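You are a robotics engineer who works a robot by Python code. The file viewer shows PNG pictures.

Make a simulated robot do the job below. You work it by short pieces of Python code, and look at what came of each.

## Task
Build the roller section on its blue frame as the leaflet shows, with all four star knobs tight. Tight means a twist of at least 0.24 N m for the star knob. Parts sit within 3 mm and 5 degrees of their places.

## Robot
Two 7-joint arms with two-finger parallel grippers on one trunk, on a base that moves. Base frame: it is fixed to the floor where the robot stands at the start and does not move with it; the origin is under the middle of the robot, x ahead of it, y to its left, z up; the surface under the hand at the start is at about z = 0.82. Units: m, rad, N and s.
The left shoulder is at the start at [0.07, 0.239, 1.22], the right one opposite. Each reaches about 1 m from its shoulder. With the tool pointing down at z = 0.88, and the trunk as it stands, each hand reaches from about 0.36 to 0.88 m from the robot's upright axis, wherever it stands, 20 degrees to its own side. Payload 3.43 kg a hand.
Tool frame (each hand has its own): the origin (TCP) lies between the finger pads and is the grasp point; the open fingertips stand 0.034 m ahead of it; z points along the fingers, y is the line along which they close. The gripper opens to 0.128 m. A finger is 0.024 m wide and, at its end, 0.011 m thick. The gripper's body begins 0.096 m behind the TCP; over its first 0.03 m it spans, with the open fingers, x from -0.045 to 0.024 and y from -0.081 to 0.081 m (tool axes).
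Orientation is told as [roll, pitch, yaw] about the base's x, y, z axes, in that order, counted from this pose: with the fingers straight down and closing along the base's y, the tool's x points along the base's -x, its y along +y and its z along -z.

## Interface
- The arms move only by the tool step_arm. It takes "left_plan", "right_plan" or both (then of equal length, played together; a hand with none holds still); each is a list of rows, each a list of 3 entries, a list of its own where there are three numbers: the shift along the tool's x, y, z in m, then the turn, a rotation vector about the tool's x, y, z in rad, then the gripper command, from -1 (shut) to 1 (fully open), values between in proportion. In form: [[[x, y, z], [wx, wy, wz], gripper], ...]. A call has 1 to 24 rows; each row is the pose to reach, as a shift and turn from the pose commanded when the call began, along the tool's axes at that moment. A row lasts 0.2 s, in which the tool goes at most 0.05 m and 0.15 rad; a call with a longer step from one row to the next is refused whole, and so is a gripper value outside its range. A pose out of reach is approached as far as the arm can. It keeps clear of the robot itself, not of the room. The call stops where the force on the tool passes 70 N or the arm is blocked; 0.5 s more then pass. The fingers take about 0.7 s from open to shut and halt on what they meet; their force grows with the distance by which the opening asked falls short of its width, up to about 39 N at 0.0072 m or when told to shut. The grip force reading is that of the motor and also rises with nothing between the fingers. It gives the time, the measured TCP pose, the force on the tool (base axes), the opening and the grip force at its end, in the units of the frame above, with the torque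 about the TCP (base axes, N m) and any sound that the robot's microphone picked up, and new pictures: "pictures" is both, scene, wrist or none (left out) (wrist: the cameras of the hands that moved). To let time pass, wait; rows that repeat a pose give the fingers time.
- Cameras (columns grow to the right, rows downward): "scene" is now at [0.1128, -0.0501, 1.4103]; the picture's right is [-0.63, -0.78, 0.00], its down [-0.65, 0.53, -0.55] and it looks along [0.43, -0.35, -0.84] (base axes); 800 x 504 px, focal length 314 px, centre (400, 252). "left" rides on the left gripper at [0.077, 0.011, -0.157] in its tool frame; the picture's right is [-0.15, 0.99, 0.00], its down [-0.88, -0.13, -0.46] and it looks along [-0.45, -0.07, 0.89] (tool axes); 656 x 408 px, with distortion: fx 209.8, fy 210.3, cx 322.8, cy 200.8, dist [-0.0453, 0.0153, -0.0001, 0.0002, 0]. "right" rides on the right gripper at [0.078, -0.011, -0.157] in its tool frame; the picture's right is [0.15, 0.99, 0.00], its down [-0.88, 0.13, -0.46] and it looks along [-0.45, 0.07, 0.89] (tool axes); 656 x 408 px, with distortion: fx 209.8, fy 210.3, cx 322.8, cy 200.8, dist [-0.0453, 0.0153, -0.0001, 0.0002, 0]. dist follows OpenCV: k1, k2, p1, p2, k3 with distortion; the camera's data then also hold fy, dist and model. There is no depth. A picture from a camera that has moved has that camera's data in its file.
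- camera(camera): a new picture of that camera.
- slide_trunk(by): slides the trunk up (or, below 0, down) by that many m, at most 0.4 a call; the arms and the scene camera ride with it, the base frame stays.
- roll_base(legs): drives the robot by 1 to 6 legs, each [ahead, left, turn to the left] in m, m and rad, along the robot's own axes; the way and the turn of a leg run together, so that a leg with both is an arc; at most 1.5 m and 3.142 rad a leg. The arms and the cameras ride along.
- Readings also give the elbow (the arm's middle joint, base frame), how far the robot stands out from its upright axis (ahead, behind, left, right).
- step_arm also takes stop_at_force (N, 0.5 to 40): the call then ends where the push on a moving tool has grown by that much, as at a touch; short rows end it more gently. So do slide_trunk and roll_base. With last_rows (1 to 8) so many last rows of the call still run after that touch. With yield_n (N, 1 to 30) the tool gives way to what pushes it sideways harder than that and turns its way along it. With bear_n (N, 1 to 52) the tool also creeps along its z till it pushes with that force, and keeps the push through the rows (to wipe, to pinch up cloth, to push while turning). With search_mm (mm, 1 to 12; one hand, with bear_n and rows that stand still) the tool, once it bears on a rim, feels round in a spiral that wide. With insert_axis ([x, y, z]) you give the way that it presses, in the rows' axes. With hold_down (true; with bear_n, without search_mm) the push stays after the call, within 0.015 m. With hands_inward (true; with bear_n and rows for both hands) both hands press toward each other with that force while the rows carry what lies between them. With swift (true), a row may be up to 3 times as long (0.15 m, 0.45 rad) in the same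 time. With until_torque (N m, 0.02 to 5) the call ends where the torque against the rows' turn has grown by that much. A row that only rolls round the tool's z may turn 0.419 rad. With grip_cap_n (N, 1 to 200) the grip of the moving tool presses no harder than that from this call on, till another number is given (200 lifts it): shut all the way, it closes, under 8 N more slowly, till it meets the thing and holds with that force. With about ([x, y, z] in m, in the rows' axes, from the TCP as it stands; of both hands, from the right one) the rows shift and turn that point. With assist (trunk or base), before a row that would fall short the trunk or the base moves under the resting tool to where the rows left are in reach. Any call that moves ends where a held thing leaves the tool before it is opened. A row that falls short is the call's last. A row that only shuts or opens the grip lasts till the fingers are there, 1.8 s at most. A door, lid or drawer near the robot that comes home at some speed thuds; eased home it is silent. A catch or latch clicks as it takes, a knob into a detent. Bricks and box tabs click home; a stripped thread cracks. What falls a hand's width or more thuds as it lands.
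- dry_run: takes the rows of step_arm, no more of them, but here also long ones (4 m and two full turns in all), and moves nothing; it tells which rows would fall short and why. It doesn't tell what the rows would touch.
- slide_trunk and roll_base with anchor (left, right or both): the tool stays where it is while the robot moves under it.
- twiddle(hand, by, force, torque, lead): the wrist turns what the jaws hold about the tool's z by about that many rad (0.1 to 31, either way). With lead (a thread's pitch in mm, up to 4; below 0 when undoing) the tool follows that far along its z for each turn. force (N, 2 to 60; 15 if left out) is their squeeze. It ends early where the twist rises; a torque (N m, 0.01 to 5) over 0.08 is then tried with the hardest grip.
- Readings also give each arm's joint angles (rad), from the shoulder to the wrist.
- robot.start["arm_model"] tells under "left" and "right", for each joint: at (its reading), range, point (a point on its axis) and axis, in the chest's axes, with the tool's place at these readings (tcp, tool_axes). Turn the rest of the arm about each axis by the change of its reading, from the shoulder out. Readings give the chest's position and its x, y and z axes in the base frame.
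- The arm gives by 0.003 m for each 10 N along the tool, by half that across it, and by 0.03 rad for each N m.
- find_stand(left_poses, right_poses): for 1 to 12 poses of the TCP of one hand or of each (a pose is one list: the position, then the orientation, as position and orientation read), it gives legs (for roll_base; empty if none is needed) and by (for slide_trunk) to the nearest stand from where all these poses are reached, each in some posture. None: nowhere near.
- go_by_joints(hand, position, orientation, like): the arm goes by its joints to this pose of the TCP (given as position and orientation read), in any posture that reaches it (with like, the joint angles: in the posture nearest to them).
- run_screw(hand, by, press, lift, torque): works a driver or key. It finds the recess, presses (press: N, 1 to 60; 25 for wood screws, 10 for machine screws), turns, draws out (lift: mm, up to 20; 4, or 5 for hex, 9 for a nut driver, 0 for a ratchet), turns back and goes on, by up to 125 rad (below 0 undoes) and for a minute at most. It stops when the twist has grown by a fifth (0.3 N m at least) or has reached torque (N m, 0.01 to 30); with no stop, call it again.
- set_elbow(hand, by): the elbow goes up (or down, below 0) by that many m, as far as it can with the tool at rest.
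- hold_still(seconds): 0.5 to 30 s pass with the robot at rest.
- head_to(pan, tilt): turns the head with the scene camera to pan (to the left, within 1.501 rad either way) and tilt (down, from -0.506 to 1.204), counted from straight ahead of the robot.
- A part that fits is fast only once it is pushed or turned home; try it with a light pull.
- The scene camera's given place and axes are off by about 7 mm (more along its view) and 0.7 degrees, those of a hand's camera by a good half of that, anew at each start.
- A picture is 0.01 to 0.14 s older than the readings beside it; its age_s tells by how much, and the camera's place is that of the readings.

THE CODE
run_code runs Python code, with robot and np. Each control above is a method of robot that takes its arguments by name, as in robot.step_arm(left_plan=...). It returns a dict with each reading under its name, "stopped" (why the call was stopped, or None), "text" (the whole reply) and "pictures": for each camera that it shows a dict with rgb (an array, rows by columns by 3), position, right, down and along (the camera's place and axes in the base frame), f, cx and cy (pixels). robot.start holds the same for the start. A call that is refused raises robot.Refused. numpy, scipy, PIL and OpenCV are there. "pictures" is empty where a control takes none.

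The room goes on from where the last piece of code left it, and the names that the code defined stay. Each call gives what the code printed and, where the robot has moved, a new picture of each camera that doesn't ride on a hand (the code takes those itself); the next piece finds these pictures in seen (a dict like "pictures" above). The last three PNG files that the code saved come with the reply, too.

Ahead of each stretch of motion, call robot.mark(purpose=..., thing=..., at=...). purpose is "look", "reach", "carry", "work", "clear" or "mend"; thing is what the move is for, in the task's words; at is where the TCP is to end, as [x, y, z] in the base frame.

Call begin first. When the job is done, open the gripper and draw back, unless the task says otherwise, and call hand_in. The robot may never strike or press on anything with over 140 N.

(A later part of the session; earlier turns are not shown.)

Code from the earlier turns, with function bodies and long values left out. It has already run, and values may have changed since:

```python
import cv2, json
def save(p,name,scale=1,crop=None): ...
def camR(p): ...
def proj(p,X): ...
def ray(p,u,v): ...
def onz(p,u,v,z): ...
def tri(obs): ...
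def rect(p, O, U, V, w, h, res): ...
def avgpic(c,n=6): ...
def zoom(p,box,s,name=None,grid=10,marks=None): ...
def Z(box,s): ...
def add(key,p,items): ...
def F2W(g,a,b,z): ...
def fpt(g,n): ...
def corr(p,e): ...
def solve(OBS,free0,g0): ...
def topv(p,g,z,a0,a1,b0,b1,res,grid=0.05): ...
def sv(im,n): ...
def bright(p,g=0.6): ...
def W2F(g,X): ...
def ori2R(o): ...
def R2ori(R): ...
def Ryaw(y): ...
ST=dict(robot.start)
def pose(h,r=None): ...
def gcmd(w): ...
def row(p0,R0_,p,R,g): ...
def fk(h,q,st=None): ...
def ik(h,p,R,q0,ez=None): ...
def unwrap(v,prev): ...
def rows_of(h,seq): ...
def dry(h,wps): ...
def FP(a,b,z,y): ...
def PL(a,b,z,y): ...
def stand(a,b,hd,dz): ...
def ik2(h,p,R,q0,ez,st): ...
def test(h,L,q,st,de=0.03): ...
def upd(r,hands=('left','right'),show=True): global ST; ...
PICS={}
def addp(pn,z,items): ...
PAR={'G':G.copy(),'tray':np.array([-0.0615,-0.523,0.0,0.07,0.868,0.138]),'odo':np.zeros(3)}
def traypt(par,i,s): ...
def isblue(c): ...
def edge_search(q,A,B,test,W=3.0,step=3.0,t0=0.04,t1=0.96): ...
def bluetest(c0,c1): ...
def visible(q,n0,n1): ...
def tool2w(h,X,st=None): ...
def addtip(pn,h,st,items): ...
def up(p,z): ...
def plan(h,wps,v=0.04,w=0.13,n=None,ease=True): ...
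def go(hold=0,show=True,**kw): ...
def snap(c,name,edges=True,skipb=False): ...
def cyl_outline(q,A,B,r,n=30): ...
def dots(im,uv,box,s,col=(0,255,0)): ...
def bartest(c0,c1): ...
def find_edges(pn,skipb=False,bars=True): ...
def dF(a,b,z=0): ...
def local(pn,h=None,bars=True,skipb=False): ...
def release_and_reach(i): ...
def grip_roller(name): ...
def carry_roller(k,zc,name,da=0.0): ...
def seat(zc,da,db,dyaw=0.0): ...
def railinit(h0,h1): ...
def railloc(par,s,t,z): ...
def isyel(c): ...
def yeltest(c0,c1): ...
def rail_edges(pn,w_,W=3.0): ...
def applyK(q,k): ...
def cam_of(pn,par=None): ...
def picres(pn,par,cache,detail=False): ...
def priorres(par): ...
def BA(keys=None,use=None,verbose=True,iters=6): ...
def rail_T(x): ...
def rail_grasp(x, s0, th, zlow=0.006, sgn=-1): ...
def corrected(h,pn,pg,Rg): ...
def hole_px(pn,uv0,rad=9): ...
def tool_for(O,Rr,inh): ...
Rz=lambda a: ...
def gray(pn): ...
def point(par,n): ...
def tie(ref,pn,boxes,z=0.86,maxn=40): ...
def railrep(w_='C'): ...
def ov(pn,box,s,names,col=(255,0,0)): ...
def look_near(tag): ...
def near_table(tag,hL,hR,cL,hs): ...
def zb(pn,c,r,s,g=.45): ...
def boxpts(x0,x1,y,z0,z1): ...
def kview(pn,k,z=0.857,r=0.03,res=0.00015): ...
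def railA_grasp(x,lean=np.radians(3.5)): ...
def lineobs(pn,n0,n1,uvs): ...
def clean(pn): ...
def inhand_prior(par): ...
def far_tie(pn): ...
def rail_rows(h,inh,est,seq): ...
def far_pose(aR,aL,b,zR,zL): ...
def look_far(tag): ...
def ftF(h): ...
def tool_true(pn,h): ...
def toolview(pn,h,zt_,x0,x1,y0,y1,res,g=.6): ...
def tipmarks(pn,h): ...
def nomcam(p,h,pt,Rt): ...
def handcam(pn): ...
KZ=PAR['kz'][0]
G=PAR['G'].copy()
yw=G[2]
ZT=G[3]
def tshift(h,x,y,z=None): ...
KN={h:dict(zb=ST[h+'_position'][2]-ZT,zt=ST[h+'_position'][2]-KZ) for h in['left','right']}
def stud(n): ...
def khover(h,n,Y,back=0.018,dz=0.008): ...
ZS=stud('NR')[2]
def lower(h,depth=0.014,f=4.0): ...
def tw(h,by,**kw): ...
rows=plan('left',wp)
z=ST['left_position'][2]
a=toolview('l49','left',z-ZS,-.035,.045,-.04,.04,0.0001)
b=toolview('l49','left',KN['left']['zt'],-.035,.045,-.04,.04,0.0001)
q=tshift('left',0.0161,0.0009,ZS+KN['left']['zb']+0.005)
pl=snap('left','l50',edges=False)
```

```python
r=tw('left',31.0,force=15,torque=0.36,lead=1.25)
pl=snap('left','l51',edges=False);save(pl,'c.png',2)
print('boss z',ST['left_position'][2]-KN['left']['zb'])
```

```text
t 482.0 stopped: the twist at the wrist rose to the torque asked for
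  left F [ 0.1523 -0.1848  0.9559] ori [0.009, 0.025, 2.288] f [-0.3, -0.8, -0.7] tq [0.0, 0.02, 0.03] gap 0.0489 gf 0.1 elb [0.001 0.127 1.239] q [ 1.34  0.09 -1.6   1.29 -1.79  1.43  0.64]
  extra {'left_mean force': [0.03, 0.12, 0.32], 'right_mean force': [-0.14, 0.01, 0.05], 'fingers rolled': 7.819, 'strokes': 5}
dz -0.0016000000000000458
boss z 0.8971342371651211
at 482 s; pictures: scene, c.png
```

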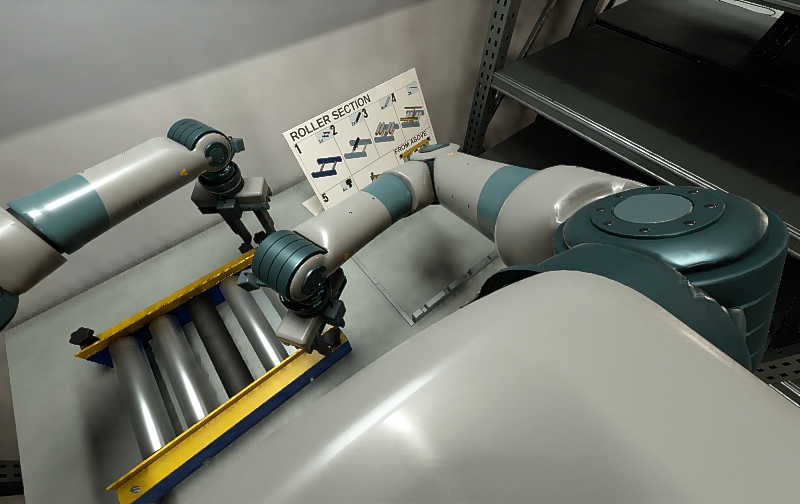

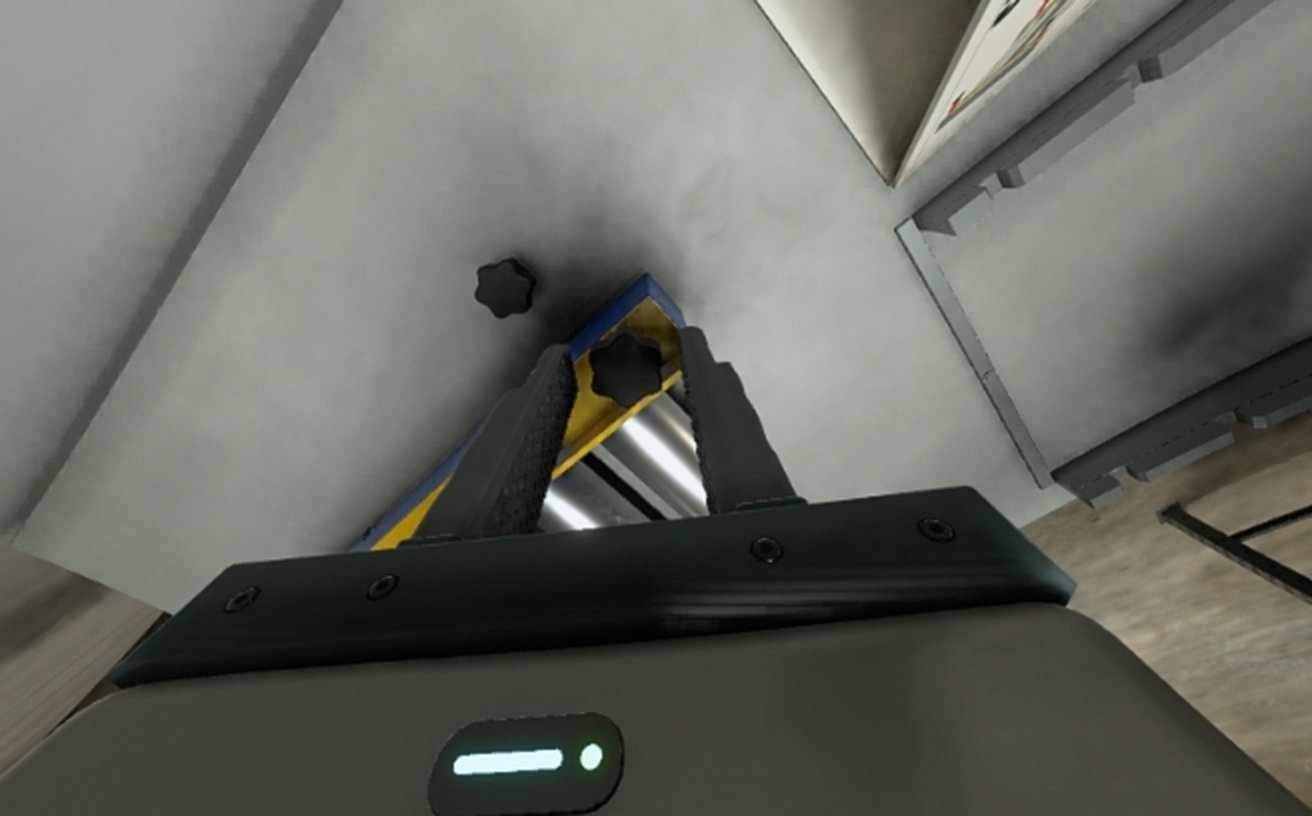

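```python
def segd(A,B):
    ta=np.linspace(0,1,15)[:,None]
    PA=np.vstack([A[i]+ta*(A[i+1]-A[i]) for i in range(len(A)-1)]);PB=np.vstack([B[i]+ta*(B[i+1]-B[i]) for i in range(len(B)-1)])
    return np.linalg.norm(PA[:,None]-PB[None],axis=2).min()
def Fp(P): return np.array([W2F(G,x) for x in P]).round(3)
qL=np.array(ST['left_joint angles']);qR=np.array(ST['right_joint angles'])
print('now L',Fp(fk('left',qL)[2])[[1,3,5,6]].tolist());print('now R',Fp(fk('right',qR)[2])[[1,3,5,6]].tolist())
solR={}
for nm,(a_,b_,z_) in dict(k3=(0.217,-0.143,0.88),NL=(-0.152,0.185,0.96)).items():
  for ez in (1.12,1.2,1.28):
    for yr in (-120,-60):
        q_,e=ik2('right',F2W(G,a_,b_,z_),Ryaw(yw+np.radians(yr)),np.array([1.2,0.3,-1.5,1.5,-1.9,1.6,0.]),ez,ST)
        t_,R_,P_=fk('right',q_);solR[nm,ez,yr]=np.vstack([P_[1:],t_])
        print(nm,ez,yr,q_.round(2),round(e,3),Fp(P_)[[3,5]].tolist())
for (a_,b_,z_) in [(0.22,0.25,1.13),(0.2,0.3,1.2),(0.2,0.33,1.08),(0.22,0.2,1.25),(0.15,0.33,1.3),(0.22,0.33,1.3)]:
  for ez in (1.25,1.33,1.42):
    q_,e=ik2('left',F2W(G,a_,b_,z_),Ryaw(yw+np.radians(90)),qL,ez,ST)
    t_,R_,P_=fk('left',q_);PL=np.vstack([P_[1:],t_])
    print((a_,b_,z_),ez,q_.round(2),round(e,3),Fp(P_)[[3,5]].tolist(),'dist',round(segd(PL,solR['NL',1.2,-60]),3))
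```

```text
now L [[-0.415, 0.125, 1.335], [0.003, 0.126, 1.237], [0.145, -0.178, 1.193], [0.146, -0.179, 1.138]]
now R [[-0.419, -0.354, 1.336], [-0.085, -0.504, 1.111], [-0.152, -0.184, 1.195], [-0.152, -0.184, 1.14]]
k3 1.12 -120 [ 1.01  0.06 -1.02  0.99 -2.31  1.62 -0.3 ] 0.0 [[-0.047, -0.354, 1.12], [0.217, -0.143, 1.116]]
k3 1.12 -60 [ 1.01  0.06 -1.02  0.99 -2.31  1.62 -1.35] 0.0 [[-0.047, -0.354, 1.12], [0.217, -0.143, 1.116]]
k3 1.2 -120 [ 1.25  0.12 -1.6   0.99 -1.8   1.34 -0.15] 0.0 [[-0.012, -0.377, 1.2], [0.217, -0.143, 1.116]]
k3 1.2 -60 [ 1.25  0.12 -1.6   0.99 -1.8   1.34 -1.2 ] 0.0 [[-0.012, -0.377, 1.2], [0.217, -0.143, 1.116]]
k3 1.28 -120 [ 1.48  0.05 -2.15  0.99 -1.31  1.04 -0.16] 0.0 [[0.007, -0.352, 1.28], [0.217, -0.143, 1.116]]
k3 1.28 -60 [ 1.48  0.05 -2.15  0.99 -1.31  1.04 -1.2 ] 0.0 [[0.007, -0.352, 1.28], [0.217, -0.143, 1.116]]
NL 1.12 -120 [ 1.08 -0.4  -1.56  1.51 -2.05  1.71  0.81] 1.233 [[-0.081, -0.159, 1.155], [-0.149, 0.17, 1.195]]
NL 1.12 -60 [ 1.08 -0.4  -1.56  1.51 -2.05  1.71 -0.23] 1.233 [[-0.081, -0.159, 1.155], [-0.149, 0.17, 1.195]]
NL 1.2 -120 [ 1.1  -0.4  -1.58  1.51 -2.02  1.69  0.82] 1.233 [[-0.078, -0.159, 1.161], [-0.149, 0.17, 1.195]]
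NL 1.2 -60 [ 1.1  -0.4  -1.58  1.51 -2.02  1.69 -0.22] 1.233 [[-0.078, -0.159, 1.161], [-0.149, 0.17, 1.195]]
NL 1.28 -120 [ 1.12 -0.4  -1.59  1.51 -2.    1.67  0.83] 1.243 [[-0.075, -0.159, 1.167], [-0.149, 0.17, 1.195]]
NL 1.28 -60 [ 1.12 -0.4  -1.59  1.51 -2.    1.67 -0.22] 1.243 [[-0.075, -0.159, 1.167], [-0.148, 0.17, 1.195]]
(0.22, 0.25, 1.13) 1.25 [ 1.27  0.68 -0.9   1.32 -1.95  1.96 -1.08] 0.0 [[-0.073, 0.372, 1.25], [0.22, 0.25, 1.366]] dist 0.152
(0.22, 0.25, 1.13) 1.33 [ 1.54  0.77 -1.43  1.32 -1.62  1.68 -1.02] 0.0 [[-0.082, 0.397, 1.33], [0.22, 0.25, 1.366]] dist 0.196
(0.22, 0.25, 1.13) 1.42 [ 1.87  0.73 -2.03  1.32 -1.29  1.38 -1.06] 0.0 [[-0.085, 0.387, 1.42], [0.22, 0.25, 1.366]] dist 0.231
(0.2, 0.3, 1.2) 1.25 [ 1.41  0.78 -0.97  1.32 -1.83  2.01 -1.12] 0.017 [[-0.092, 0.406, 1.301], [0.2, 0.3, 1.436]] dist 0.188
(0.2, 0.3, 1.2) 1.33 [ 1.52  0.82 -1.18  1.32 -1.7   1.9  -1.1 ] 0.0 [[-0.099, 0.417, 1.33], [0.2, 0.3, 1.436]] dist 0.205
(0.2, 0.3, 1.2) 1.42 [ 1.88  0.84 -1.82  1.32 -1.37  1.6  -1.11] 0.0 [[-0.115, 0.421, 1.42], [0.2, 0.3, 1.436]] dist 0.244
(0.2, 0.33, 1.08) 1.25 [ 1.23  0.84 -1.01  1.31 -1.87  1.8  -1.19] 0.0 [[-0.118, 0.424, 1.25], [0.2, 0.33, 1.316]] dist 0.188
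(0.2, 0.33, 1.08) 1.33 [ 1.56  0.9  -1.6   1.31 -1.57  1.53 -1.15] 0.0 [[-0.12, 0.438, 1.33], [0.2, 0.33, 1.316]] dist 0.219
(0.2, 0.33, 1.08) 1.42 [ 1.91  0.81 -2.26  1.31 -1.22  1.22 -1.21] 0.0 [[-0.11, 0.416, 1.42], [0.2, 0.33, 1.316]] dist 0.244
(0.22, 0.2, 1.25) 1.25 [ 1.57  0.63 -1.11  1.27 -1.72  2.01 -0.96] 0.033 [[-0.05, 0.351, 1.348], [0.22, 0.2, 1.486]] dist 0.181
(0.22, 0.2, 1.25) 1.33 [ 1.57  0.63 -1.11  1.27 -1.72  2.01 -0.96] 0.006 [[-0.049, 0.351, 1.348], [0.22, 0.2, 1.486]] dist 0.181
(0.22, 0.2, 1.25) 1.42 [ 1.81  0.67 -1.59  1.27 -1.43  1.75 -0.95] 0.0 [[-0.068, 0.364, 1.42], [0.22, 0.2, 1.486]] dist 0.221
(0.15, 0.33, 1.3) 1.25 [ 1.74  0.92 -1.28  1.39 -1.54  2.01 -1.08] 0.048 [[-0.134, 0.445, 1.392], [0.15, 0.33, 1.536]] dist 0.242
(0.15, 0.33, 1.3) 1.33 [ 1.74  0.92 -1.28  1.38 -1.54  2.01 -1.08] 0.021 [[-0.134, 0.445, 1.393], [0.15, 0.33, 1.536]] dist 0.242
(0.15, 0.33, 1.3) 1.42 [ 1.87  0.94 -1.5   1.38 -1.45  1.91 -1.09] 0.0 [[-0.145, 0.448, 1.42], [0.15, 0.33, 1.536]] dist 0.254
(0.22, 0.33, 1.3) 1.25 [ 1.72  0.75 -1.23  1.05 -1.7   2.01 -1.27] 0.049 [[-0.083, 0.391, 1.397], [0.22, 0.33, 1.536]] dist 0.219
(0.22, 0.33, 1.3) 1.33 [ 1.73  0.75 -1.24  1.05 -1.7   2.01 -1.27] 0.022 [[-0.083, 0.39, 1.397], [0.22, 0.33, 1.536]] dist 0.219
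(0.22, 0.33, 1.3) 1.42 [ 1.82  0.76 -1.44  1.05 -1.57  1.92 -1.26] 0.0 [[-0.091, 0.395, 1.42], [0.22, 0.33, 1.536]] dist 0.231
at 482 s; pictures: none, as the robot has not moved
```

```python
def shifted(da,db,dz=0):
    s=dict(ST);c=np.array(ST['chest position'])+np.r_[dF(da,db)[:2],dz];s['chest position']=c.tolist();return s
for (da,db,dz) in [(0,0,0),(0,0,0.11),(0,-0.1,0),(0,-0.15,0),(0,-0.2,0),(-0.08,-0.12,0),(-0.08,-0.16,0),(-0.15,-0.1,0)]:
    s=shifted(da,db,dz)
    for ez in (1.1,1.2,1.3,1.5):
        q_,e=ik2('left',F2W(G,-0.152,0.185,0.96),Ryaw(yw+np.radians(90)),np.array([0.9,1.2,-1.4,2.2,-1.9,1.7,-0.5]),ez+dz,s)
        t_,R_,P_=fk('left',q_,s)
        print((da,db,dz),ez,q_.round(2),round(e,3),Fp(P_)[3].tolist())
print(list(PICS))
```

```text
(0, 0, 0) 1.1 [ 0.31  0.97 -0.6   2.51 -2.07  1.9  -0.43] 0.61 [-0.307, 0.468, 1.1]
(0, 0, 0) 1.2 [ 0.78  1.16 -1.2   2.51 -2.03  1.6  -0.27] 0.611 [-0.263, 0.503, 1.2]
(0, 0, 0) 1.3 [ 1.47  1.14 -2.03  2.51 -2.04  1.29 -0.12] 0.61 [-0.21, 0.501, 1.3]
(0, 0, 0) 1.5 [ 1.87  0.96 -2.57  2.51 -2.1   1.01  0.05] 0.61 [-0.156, 0.464, 1.386]
(0, 0, 0.11) 1.1 [ 0.26  1.01 -0.88  2.34 -2.34  1.6  -0.48] 0.0 [-0.327, 0.474, 1.21]
(0, 0, 0.11) 1.2 [ 0.94  1.11 -1.72  2.34 -2.3   1.29 -0.19] 0.0 [-0.237, 0.492, 1.31]
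(0, 0, 0.11) 1.3 [ 1.54  0.9  -2.52  2.34 -2.38  0.96  0.16] 0.0 [-0.132, 0.446, 1.41]
(0, 0, 0.11) 1.5 [ 1.57  0.87 -2.57  2.34 -2.39  0.93  0.2 ] 0.043 [-0.123, 0.44, 1.417]
(0, -0.1, 0) 1.1 [-0.12  1.   -0.01  2.43 -2.06  1.91 -0.82] 0.0 [-0.408, 0.385, 1.1]
(0, -0.1, 0) 1.2 [-0.02  1.27 -0.3   2.43 -2.    1.6  -0.67] 0.0 [-0.383, 0.432, 1.2]
(0, -0.1, 0) 1.3 [ 1.15  1.46 -1.64  2.43 -1.99  1.3  -0.53] 0.0 [-0.339, 0.447, 1.3]
(0, -0.1, 0) 1.5 [ 1.98  1.38 -2.57  2.43 -2.    1.14 -0.45] 0.033 [-0.31, 0.441, 1.349]
(0, -0.15, 0) 1.1 [-0.25  0.98  0.21  2.35 -2.06  1.9  -1.01] 0.0 [-0.44, 0.334, 1.1]
(0, -0.15, 0) 1.2 [-0.35  1.25  0.09  2.35 -1.97  1.6  -0.86] 0.0 [-0.426, 0.383, 1.2]
(0, -0.15, 0) 1.3 [-0.33  1.52 -0.13  2.35 -1.94  1.29 -0.73] 0.001 [-0.389, 0.403, 1.3]
(0, -0.15, 0) 1.5 [ 2.07  1.55 -2.57  2.35 -1.93  1.22 -0.7 ] 0.053 [-0.376, 0.403, 1.323]
(0, -0.2, 0) 1.1 [ 2.18  1.72 -2.57  2.26 -1.89  1.33 -0.94] 0.088 [-0.434, 0.351, 1.286]
(0, -0.2, 0) 1.2 [ 2.18  1.72 -2.57  2.26 -1.89  1.33 -0.94] 0.041 [-0.432, 0.352, 1.287]
(0, -0.2, 0) 1.3 [ 2.02  1.69 -2.43  2.26 -1.89  1.29 -0.92] 0.0 [-0.426, 0.353, 1.3]
(0, -0.2, 0) 1.5 [-0.62  2.15 -0.36  2.26 -1.91  0.48 -0.58] 0.0 [-0.258, 0.29, 1.5]
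(-0.08, -0.12, 0) 1.1 [ 0.14  0.98 -0.17  2.21 -2.06  1.9  -0.92] 0.0 [-0.426, 0.358, 1.1]
(-0.08, -0.12, 0) 1.2 [ 0.38  1.24 -0.6   2.21 -1.94  1.59 -0.78] 0.0 [-0.41, 0.404, 1.2]
(-0.08, -0.12, 0) 1.3 [ 1.32  1.36 -1.72  2.21 -1.86  1.29 -0.67] 0.0 [-0.376, 0.416, 1.3]
(-0.08, -0.12, 0) 1.5 [ 2.01  1.23 -2.57  2.21 -1.82  1.03 -0.59] 0.022 [-0.337, 0.402, 1.377]
(-0.08, -0.16, 0) 1.1 [ 0.06  0.99 -0.03  2.15 -2.06  1.9  -1.05] 0.0 [-0.446, 0.321, 1.1]
(-0.08, -0.16, 0) 1.2 [ 0.18  1.26 -0.37  2.15 -1.93  1.59 -0.91] 0.0 [-0.436, 0.369, 1.2]
(-0.08, -0.16, 0) 1.3 [ 1.19  1.43 -1.57  2.15 -1.83  1.28 -0.81] 0.0 [-0.405, 0.384, 1.3]
(-0.08, -0.16, 0) 1.5 [ 2.04  1.33 -2.57  2.14 -1.78  1.07 -0.75] 0.025 [-0.374, 0.376, 1.364]
(-0.15, -0.1, 0) 1.1 [ 0.41  0.92 -0.39  2.03 -2.08  1.91 -0.92] 0.0 [-0.427, 0.357, 1.1]
(-0.15, -0.1, 0) 1.2 [ 0.75  1.14 -0.93  2.03 -1.91  1.59 -0.78] 0.0 [-0.411, 0.403, 1.2]
(-0.15, -0.1, 0) 1.3 [ 1.42  1.2  -1.79  2.03 -1.79  1.28 -0.69] 0.0 [-0.38, 0.412, 1.3]
(-0.15, -0.1, 0) 1.5 [ 1.98  1.02 -2.57  2.03 -1.67  0.91 -0.63] 0.015 [-0.333, 0.38, 1.405]
['scene0', 'scene1', 'left0', 'left1', 'right0', 'right1', 'sceneT', 'leftT', 'rightT', 'scene2', 'left2', 'right2', 'right3', 'right4', 'left4', 'right5', 'right6', 'scene6', 'right7', 'scene7', 'right8', 'scene8', 'right9', 'right10', 'right11', 'right12', 'right13', 'right14', 'right15', 'right16', 'right17', 'right18', 'right19', 'right20', 'scene20', 'right21', 'scene21', 'left21', 'right22', 'right23', 'right24', 'scene25', 'left25', 'right25', 'scene26', 'left26', 'right26', 'scene27', 'left27', 'right27', 'scene28', 'left28', 'right28', 'scene30', 'left30', 'right30', 'left31', 'left32', 'scene33', 'left33', 'scene34', 'left34', 'scene35', 'left35', 'scene36', 'left36', 'scene37', 'left37',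 'right37', 'left38', 'right38', 'left39', 'right39', 'scene40', 'left40', 'right40', 'right41', 'scene41', 'right42', 'scene42', 'right43', 'scene43', 'r44', 's44', 'l44', 'l45', 'l46', 'l47', 'l48', 'l49', 'l50', 'l51']
at 482 s; pictures: none, as the robot has not moved
```

```python
# which stored pictures look at the floor right of / behind the base?
tg=[F2W(G,-0.55,-0.55,0),F2W(G,-0.85,-0.35,0),F2W(G,-0.3,-0.6,0),F2W(G,-0.85,-0.6,0)]
for n,(c,p,_) in PICS.items():
    out=[]
    for X in tg:
        d=X-np.array(p['position']);z=d@np.array(p['along'])
        if z<=0: out.append(None);continue
        u=p['cx']+p['f']*(d@np.array(p['right']))/z;v=p['cy']+p['f']*(d@np.array(p['down']))/z
        H,W=p['rgb'].shape[:2]
        out.append((int(u),int(v)) if 0<u<W and 0<v<(H if c=='scene' else 240) else None)
    if any(out): print(n,out)
```

```text
scene0 [(546, 439), None, (518, 371), None]
scene1 [(502, 424), None, (465, 365), (576, 487)]
left0 [None, None, (190, 22), None]
left1 [None, None, (231, 55), None]
right0 [None, None, (297, 22), None]
right1 [(343, 7), None, (324, 69), None]
sceneT [(546, 439), None, (518, 371), None]
leftT [None, None, (189, 21), None]
rightT [None, None, (296, 24), None]
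scene2 [(495, 426), None, (461, 371), (562, 485)]
left2 [None, None, (231, 55), None]
right2 [(343, 7), None, (324, 68), None]
right3 [None, None, (347, 56), None]
right4 [None, None, (349, 53), None]
right5 [None, None, (348, 53), None]
right6 [None, None, (184, 8), None]
scene6 [(494, 427), None, (461, 372), (561, 484)]
right7 [None, None, (179, 5), None]
scene7 [(494, 426), None, (461, 372), (561, 484)]
right8 [None, None, (276, 39), None]
scene8 [(495, 426), None, (461, 372), (561, 485)]
right9 [None, None, (276, 39), None]
right11 [None, None, (296, 44), None]
right12 [None, None, (296, 44), None]
right13 [None, None, (164, 3), None]
right14 [None, None, (313, 47), None]
right15 [None, None, (314, 47), None]
right16 [None, None, (201, 6), None]
right17 [None, None, (333, 50), None]
right18 [None, None, (333, 50), None]
right19 [None, None, (221, 12), None]
right20 [None, None, (217, 9), None]
scene20 [(494, 426), None, (461, 372), (561, 484)]
right21 [(262, 48), None, (249, 102), None]
scene21 [(494, 426), None, (461, 372), (561, 484)]
right22 [(259, 44), None, (245, 101), None]
right23 [(259, 44), None, (245, 101), None]
right24 [(264, 59), None, (251, 109), None]
scene25 [(494, 427), None, (461, 372), (561, 485)]
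right25 [None, (170, 229), None, None]
scene26 [(494, 426), None, (461, 372), (561, 484)]
right26 [None, (168, 230), None, None]
scene27 [(494, 427), None, (461, 372), (561, 485)]
right27 [None, (169, 229), None, None]
scene28 [(494, 426), None, (461, 372), (561, 484)]
right28 [None, (167, 229), None, None]
scene30 [(495, 426), None, (461, 371), (561, 485)]
left30 [(541, 26), (616, 70), (477, 20), (625, 3)]
right30 [(193, 73), (103, 25), (252, 80), (134, 93)]
left31 [(549, 20), (628, 66), (483, 14), None]
left32 [(547, 19), (626, 64), (481, 13), None]
scene33 [(495, 426), None, (461, 371), (561, 485)]
left33 [(456, 50), (523, 83), (403, 48), (521, 28)]
scene34 [(495, 426), None, (461, 371), (562, 485)]
left34 [(458, 43), (526, 77), (404, 42), (525, 19)]
scene35 [(495, 426), None, (461, 371), (561, 485)]
left35 [(456, 46), (523, 79), (402, 44), (522, 23)]
scene36 [(495, 426), None, (461, 371), (561, 485)]
left36 [(459, 44), (527, 78), (404, 43), (526, 21)]
scene37 [(495, 427), None, (461, 372), (561, 485)]
right37 [(187, 73), (92, 22), (248, 80), (125, 94)]
right38 [(187, 70), (91, 19), (248, 77), (126, 92)]
right39 [(188, 70), (92, 18), (249, 77), (126, 91)]
scene40 [(495, 426), None, (461, 371), (562, 485)]
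right40 [(261, 183), (198, 154), (304, 187), (213, 195)]
right41 [(260, 185), (197, 156), (304, 189), (213, 197)]
scene41 [(495, 426), None, (461, 371), (562, 485)]
right42 [(402, 167), (374, 219), (409, 118), (414, 210)]
scene42 [(495, 426), None, (461, 371), (562, 485)]
right43 [(424, 136), (411, 198), (414, 84), (452, 176)]
scene43 [(495, 426), None, (461, 371), (562, 485)]
r44 [(327, 205), (272, 219), (362, 181), (303, 239)]
s44 [(495, 426), None, (461, 371), (562, 485)]
l45 [(97, 10), None, (131, 80), None]
l47 [(442, 217), None, (449, 178), None]
l48 [(508, 153), (493, 214), (497, 105), (539, 186)]
l49 [None, (552, 3), None, None]
l50 [(151, 41), None, (196, 97), None]
l51 [(456, 169), (449, 224), (442, 128), (488, 200)]
at 482 s; pictures: none, as the robot has not moved
```

```python
def markfloor(n):
    p=PICS[n][1];im=bright(p,0.7)['rgb'].copy();im=cv2.resize(im,None,fx=1.5,fy=1.5,interpolation=cv2.INTER_CUBIC)
    hc=handcam(n) if PICS[n][0]!='scene' else p
    for (ca,cb),col in [((-0.492,-0.115),(0,255,0)),((-0.572,-0.285),(255,0,0))]:
        pts=[(ca+.31,cb+.31),(ca+.31,cb-.31),(ca-.31,cb-.31),(ca-.31,cb+.31),(ca+.31,cb+.31)]
        for i in range(4):
            X=np.array([F2W(G,*(np.array(pts[i])*(1-t)+np.array(pts[i+1])*t),0.0) for t in np.linspace(0,1,25)])
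            ok=((X-np.array(hc['position']))@np.array(hc['along']))>0.2
            uv=proj(hc,X)*1.5
            for (u,v),o in zip(uv,ok):
                if o and 0<u<im.shape[1] and 0<v<im.shape[0]: cv2.circle(im,(int(u),int(v)),2,col,-1)
    return im
sv(np.vstack([np.hstack([markfloor('right42'),markfloor('right30')]),np.hstack([markfloor('right40'),markfloor('right27')])]),'a.png')
```

```text
at 482 s; pictures: a.png
```

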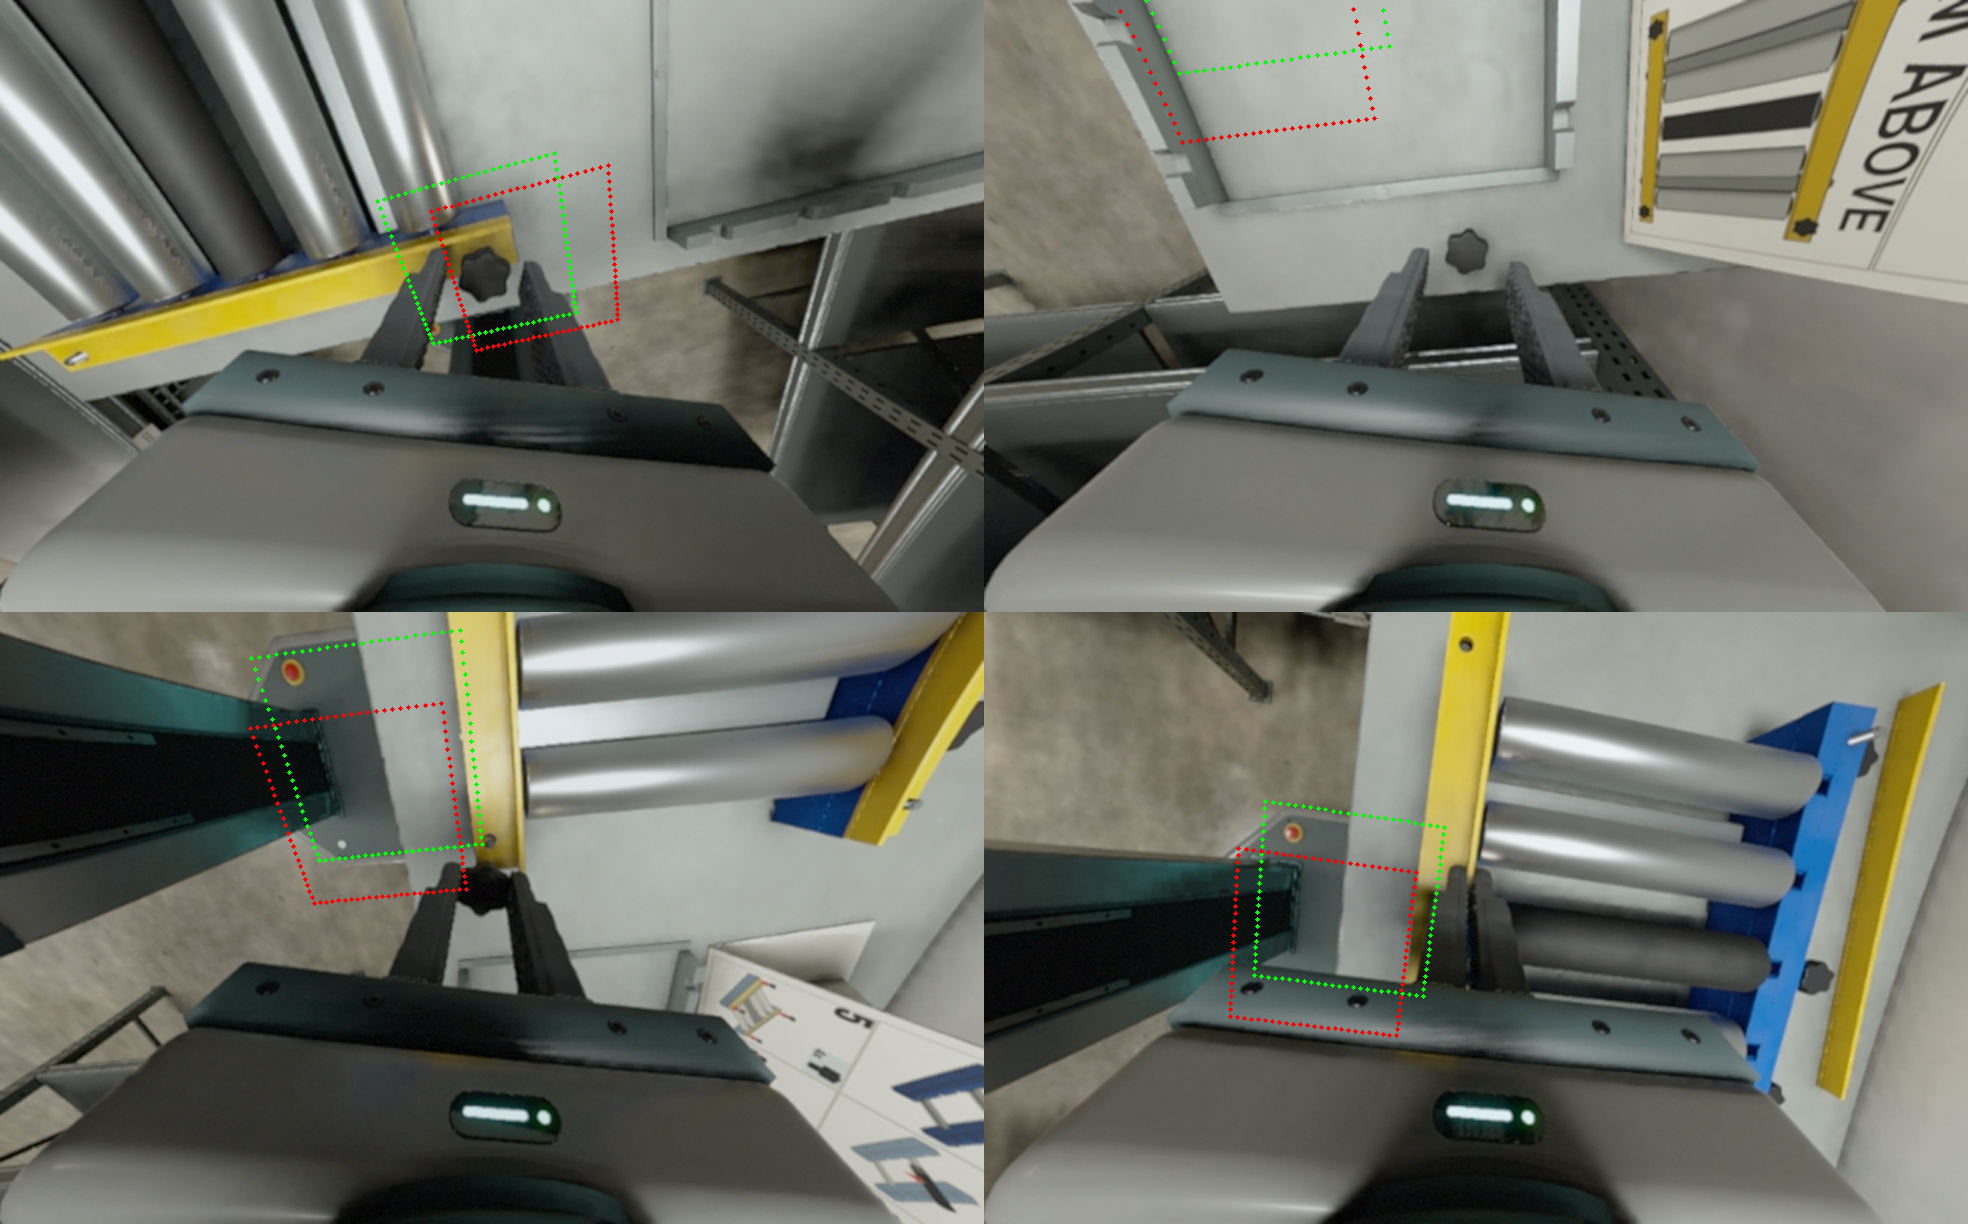

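```python
k3=np.array(PAR['k3']).copy();print(W2F(G,k3))
Y4=yw+np.radians(120)
pL,RL=pose('left');pR,RR=pose('right')
wpL=[dict(p=np.r_[pL[:2],0.997],r=0.018,v=0.025),
     dict(p=np.r_[k3[:2],0.99],R=Ryaw(Y4),g=gcmd(0.042),r=0.025,v=0.03),
     dict(p=np.r_[k3[:2],0.92],v=0.025)]
rowsL=plan('left',wpL);N=len(rowsL)
rowsR=plan('right',[dict(p=np.r_[pR[:2],1.0],r=0.015),dict(p=F2W(G,-0.12,-0.21,1.05))],n=N)
for rw in rowsL: print(W2F(G,pL+RL@np.array(rw[0])).round(3),np.round(rw[1],2))
print(robot.dry_run(left_plan=rowsL,right_plan=rowsR)['text'])
```

```text
[ 0.2168 -0.143   0.8556]
[ 0.152 -0.185  0.966] [0. 0. 0.]
[ 0.153 -0.184  0.986] [ 0.   -0.    0.01]
[ 0.169 -0.174  0.995] [ 0.   -0.01  0.11]
[ 0.186 -0.163  0.993] [ 0.   -0.01  0.24]
[ 0.203 -0.152  0.991] [ 0.   -0.02  0.36]
[ 0.216 -0.143  0.974] [ 0.   -0.03  0.45]
[ 0.217 -0.143  0.95 ] [ 0.   -0.03  0.45]
[ 0.217 -0.143  0.93 ] [ 0.   -0.03  0.45]
[ 0.217 -0.143  0.92 ] [ 0.   -0.03  0.45]
every row is in reach
at 482 s; pictures: scene
```

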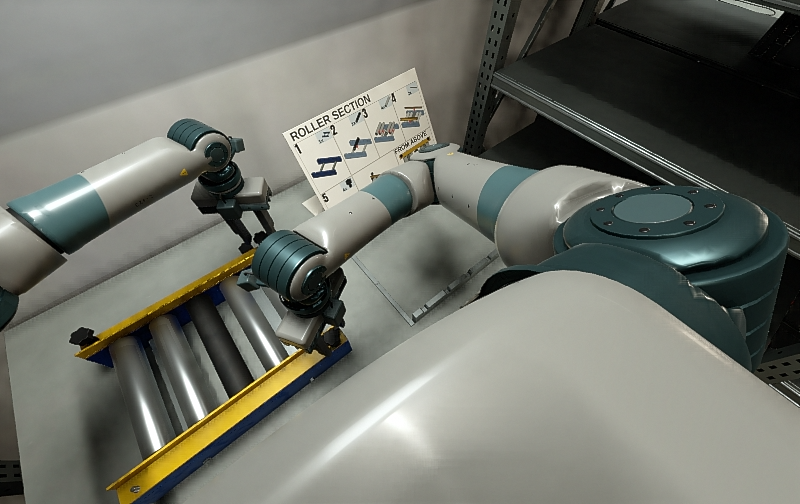

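```python
robot.mark(purpose='reach',thing='star knob',at=[float(x) for x in np.r_[k3[:2],0.8796]])
go(left=rowsL,right=rowsR)
pl=snap('left','l52',edges=False);save(pl,'c.png',2)
z=ST['left_position'][2]
sv(toolview('l52','left',z-KZ,-.035,.035,-.035,.035,0.0001),'d.png')
pr=snap('right','r52',edges=False);save(pr,'a.png',2)
```

```text
t 485.5 stopped: None
  left F [ 0.2176 -0.1441  0.9209] ori [0.006, -0.006, 1.834] f [-0.4, 0.7, 0.2] tq [-0.01, 0.05, 0.01] gap 0.0419 gf 0.0 elb [-0.001  0.108  1.23 ] q [ 1.32  0.05 -1.62  0.98 -1.74  1.38 -0.09]
  right F [-0.1212 -0.211   1.0493] ori [-0.002, -0.013, -2.849] f [0.0, 1.0, -0.2] tq [0.02, 0.0, 0.01] gap 0.0484 gf 0.1 elb [-0.043 -0.534  1.232] q [ 1.29  0.49 -1.44  2.44 -1.73  1.76  1.36]
  extra {"left joints allow a turn about the tool's z of": [2.793, -3.142], "right joints allow a turn about the tool's z of": [1.571, -4.363]}
at 485 s; pictures: scene, c.png, d.png, a.png
```

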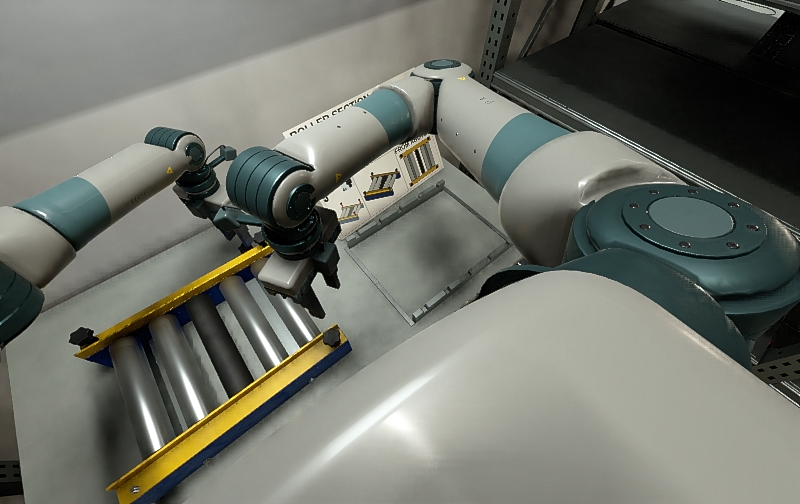

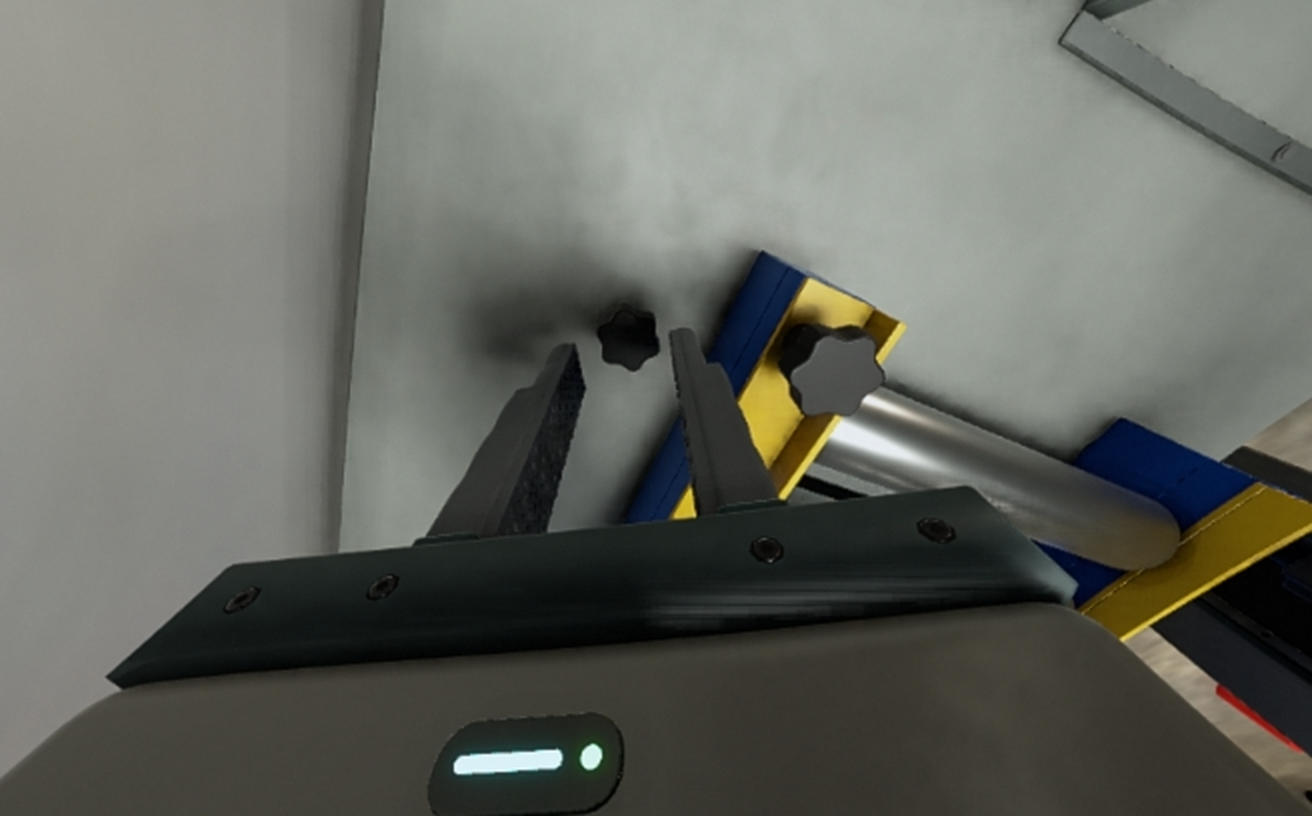

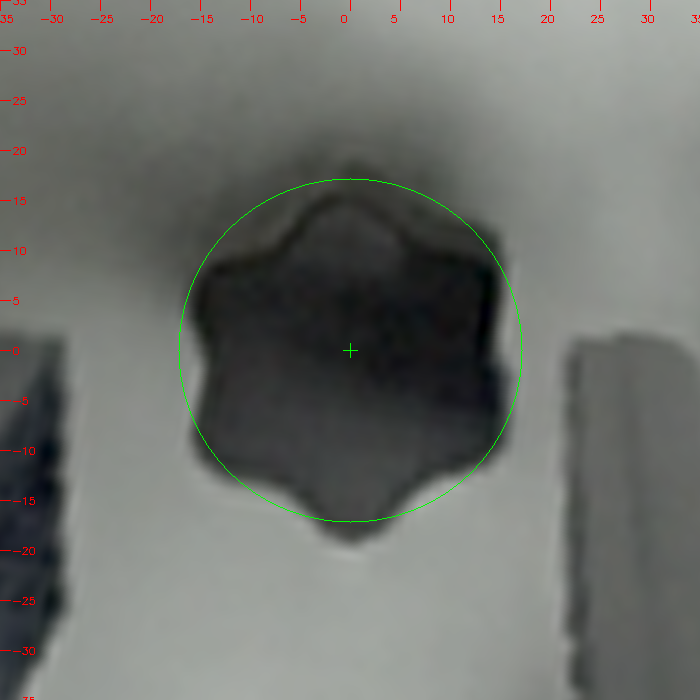

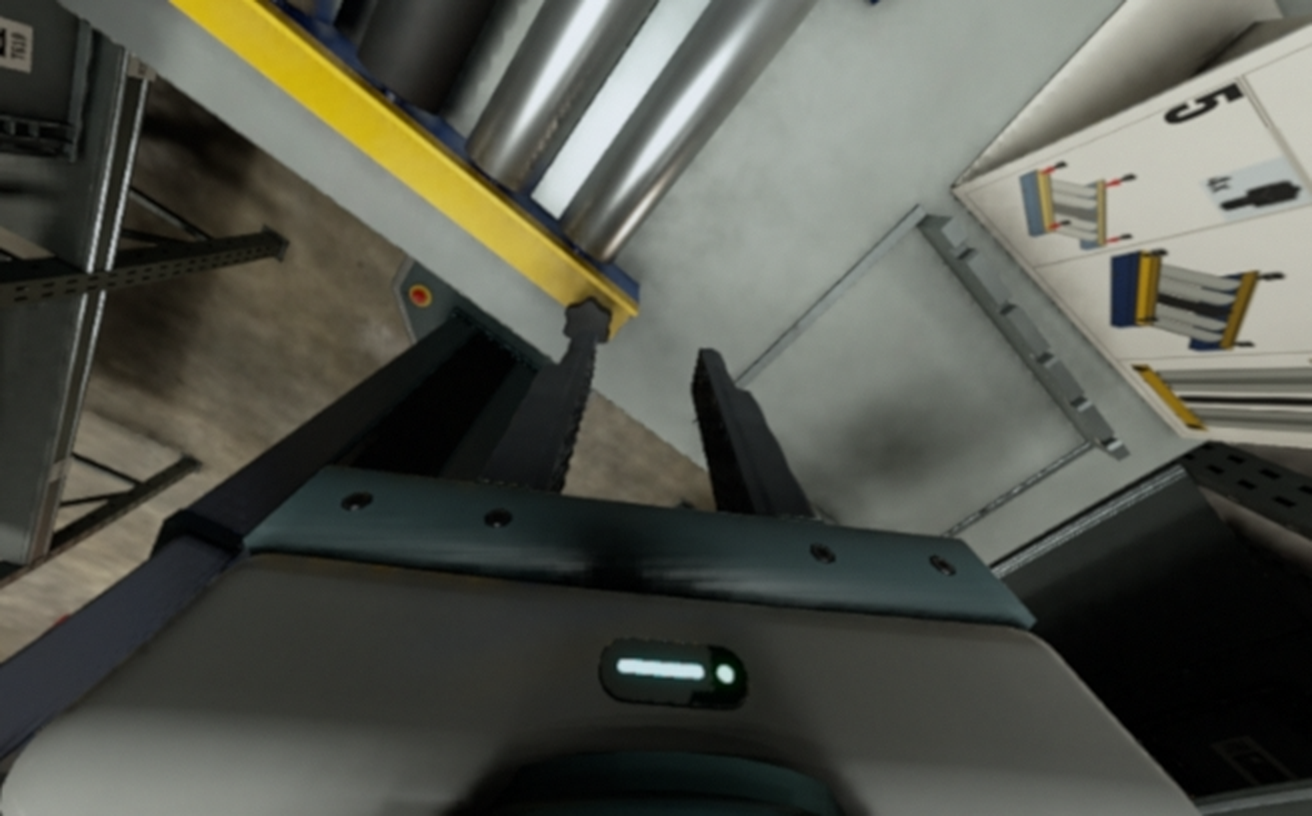

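```python
pL,RL=pose('left')
kc=pL+RL@np.array([-0.0012,-0.0002,pL[2]-KZ]);print(W2F(G,kc))
go(left=plan('left',[dict(p=np.r_[kc[:2],0.8805],R=Ryaw(Y4),v=0.016)]),hold=1)
z=ST['left_position'][2]
pl=snap('left','l53',edges=False)
a=toolview('l53','left',z-KZ,-.035,.035,-.035,.035,0.0001)
go(left=plan('left',[dict(g=-1)],n=1))
z=ST['left_position'][2];KN['left']=dict(zb=z-ZT,zt=z-KZ);print(KN['left'])
pl=snap('left','l54',edges=False)
sv(np.hstack([a,toolview('l54','left',z-KZ,-.035,.035,-.035,.035,0.0001)]),'d.png')
```

```text
[ 0.2166 -0.1428  0.8556]
t 486.8 stopped: None
  left F [ 0.2181 -0.1437  0.8795] ori [-0.006, 0.003, 1.834] f [0.0, -1.2, 0.2] tq [-0.01, -0.02, -0.01] gap 0.0419 gf 0.1 elb [-0.009  0.102  1.208] q [ 1.27  0.03 -1.64  0.93 -1.77  1.32 -0.11]
  extra {"left joints allow a turn about the tool's z of": [2.793, -3.142]}
t 487.4 stopped: None
  left F [ 0.2186 -0.1439  0.88  ] ori [-0.001, 0.001, 1.835] f [-0.4, 0.2, -0.6] tq [0.04, 0.0, -0.03] gap 0.0312 gf 39.2 elb [-0.005  0.099  1.207] q [ 1.27  0.03 -1.64  0.92 -1.77  1.32 -0.11]
  extra {'left_mean force': [-0.24, 0.43, 0.18], 'right_mean force': [0.27, -0.45, -0.3], "left joints allow a turn about the tool's z of": [2.793, -3.142]}
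{'zb': np.float64(0.061265762834878945), 'zt': np.float64(0.024369147618723663)}
at 487 s; pictures: scene, d.png
```

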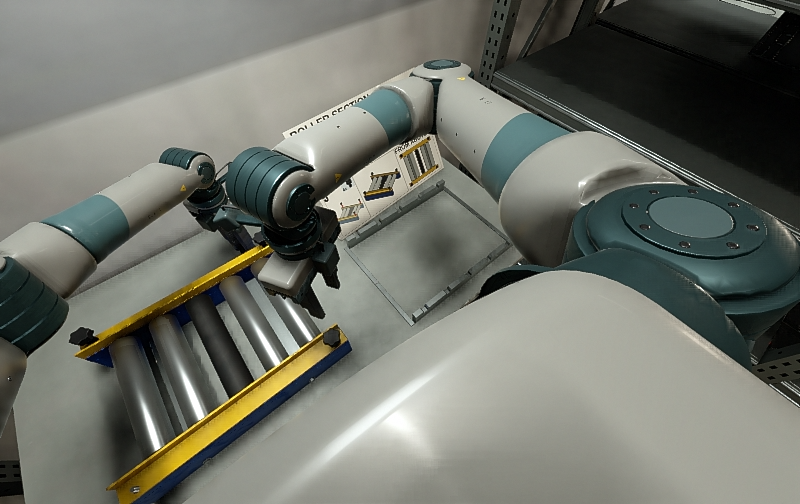

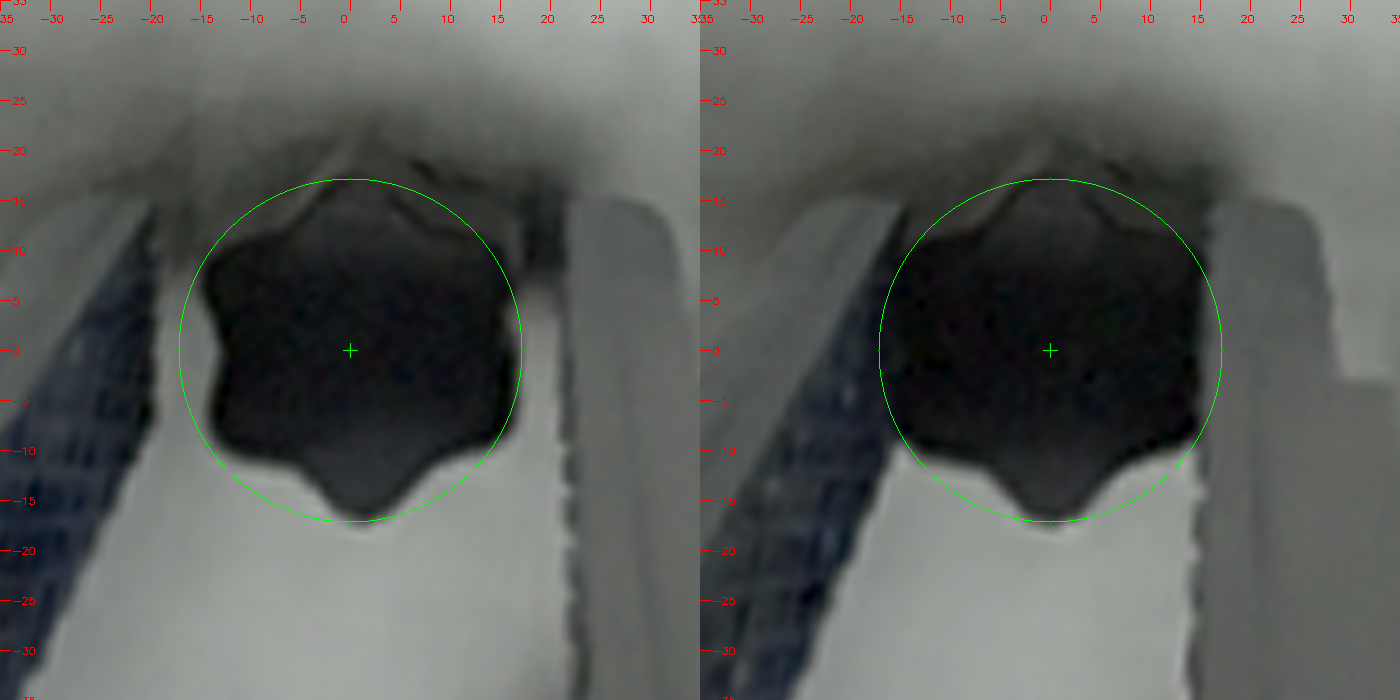

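```python
Y5=yw+np.radians(90)
pL,RL=pose('left')
robot.mark(purpose='carry',thing='star knob',at=[float(x) for x in stud('NL')+[0,0,KN['left']['zb']-0.005]])
wp=[dict(p=np.r_[pL[:2],1.02],r=0.03,v=0.035),dict(p=F2W(G,0.08,0.12,1.03),R=Ryaw(Y5))]
rows=plan('left',wp);print(len(rows))
for rw in rows[:8]: print(W2F(G,pL+RL@np.array(rw[0])).round(3))
d=robot.dry_run(left_plan=rows);print(d['text'])
if 'every row' in d['text']:
    go(left=rows)
    print(ST['stands out'],ST['robot x, y, heading'])
```

```text
13
[ 0.219 -0.144  0.895]
[ 0.219 -0.144  0.924]
[ 0.219 -0.144  0.957]
[ 0.219 -0.144  0.991]
[ 0.21  -0.128  1.019]
[ 0.193 -0.094  1.022]
[ 0.175 -0.06   1.023]
[ 0.157 -0.026  1.024]
every row is in reach
t 490.7 stopped: None
  left F [0.0777 0.1246 1.0287] ori [-0.001, 0.003, 1.308] f [-0.4, 0.0, 0.2] tq [-0.01, 0.0, -0.01] gap 0.0312 gf 39.1 elb [-0.098  0.415  1.295] q [ 1.44  0.82 -1.59  1.94 -1.7   1.49 -0.44]
  extra {"left joints allow a turn about the tool's z of": [2.443, -3.491]}
[0.629, 0.299, 0.602, 0.486] [-0.0298, -0.1238, -0.273]
at 491 s; pictures: scene
```

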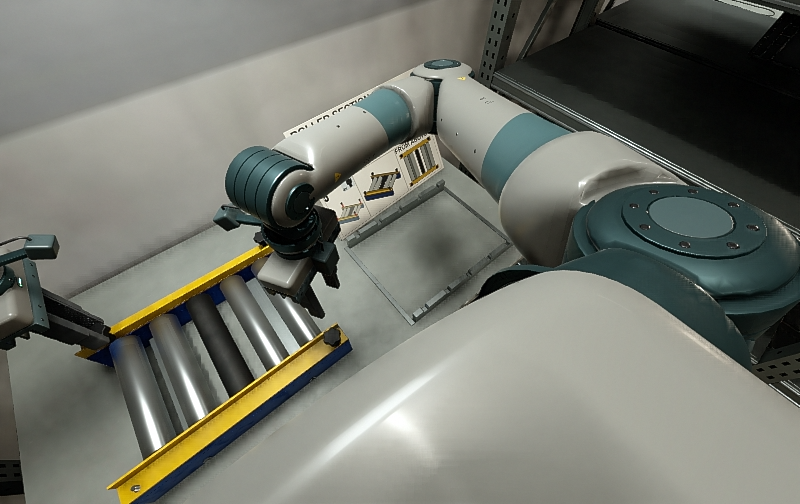

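```python
r=robot.roll_base(legs=[[-0.08,-0.18,0.0]]);upd(r)
print(ST['stands out'],ST['robot x, y, heading'])
pl=snap('left','l55',edges=False);save(pl,'c.png',2)
hc=handcam('l55')
ims=[]
for n in ['NL','NR','FL','FR']:
    print(n,proj(hc,np.array([stud(n)])),proj(r['pictures']['scene'],np.array([stud(n)])))
ps=snap('scene','s55',edges=False)
uv=proj(ps,np.array([stud('NL')]))[0]
print(uv)
```

```text
t 493.0 stopped: None
  left F [-0.0029 -0.0491  1.029 ] ori [0.001, 0.003, 1.308] f [-0.9, -0.1, 0.3] tq [0.01, -0.01, -0.02] gap 0.0312 gf 38.8 elb [-0.182  0.24   1.297] q [ 1.44  0.82 -1.59  1.94 -1.7   1.49 -0.44]
  right F [-0.2014 -0.384   1.0504] ori [-0.001, -0.015, -2.853] f [-0.7, 0.1, 0.7] tq [-0.02, -0.02, 0.03] gap 0.0484 gf 0.1 elb [-0.128 -0.706  1.234] q [ 1.29  0.49 -1.44  2.44 -1.73  1.76  1.36]
[0.63, 0.299, 0.603, 0.486] [-0.1504, -0.2709, -0.268]
NL [[418.3601 271.9309]] [[ -4.7523 537.5651]]
NR [[442.4403   0.4053]] [[235.3761 370.8039]]
FL [[253.1662 289.4378]] [[-19.631  371.2144]]
FR [[154.1037  53.1338]] [[180.4334 264.2339]]
[ -4.7523 537.5651]
at 493 s; pictures: scene, c.png
```

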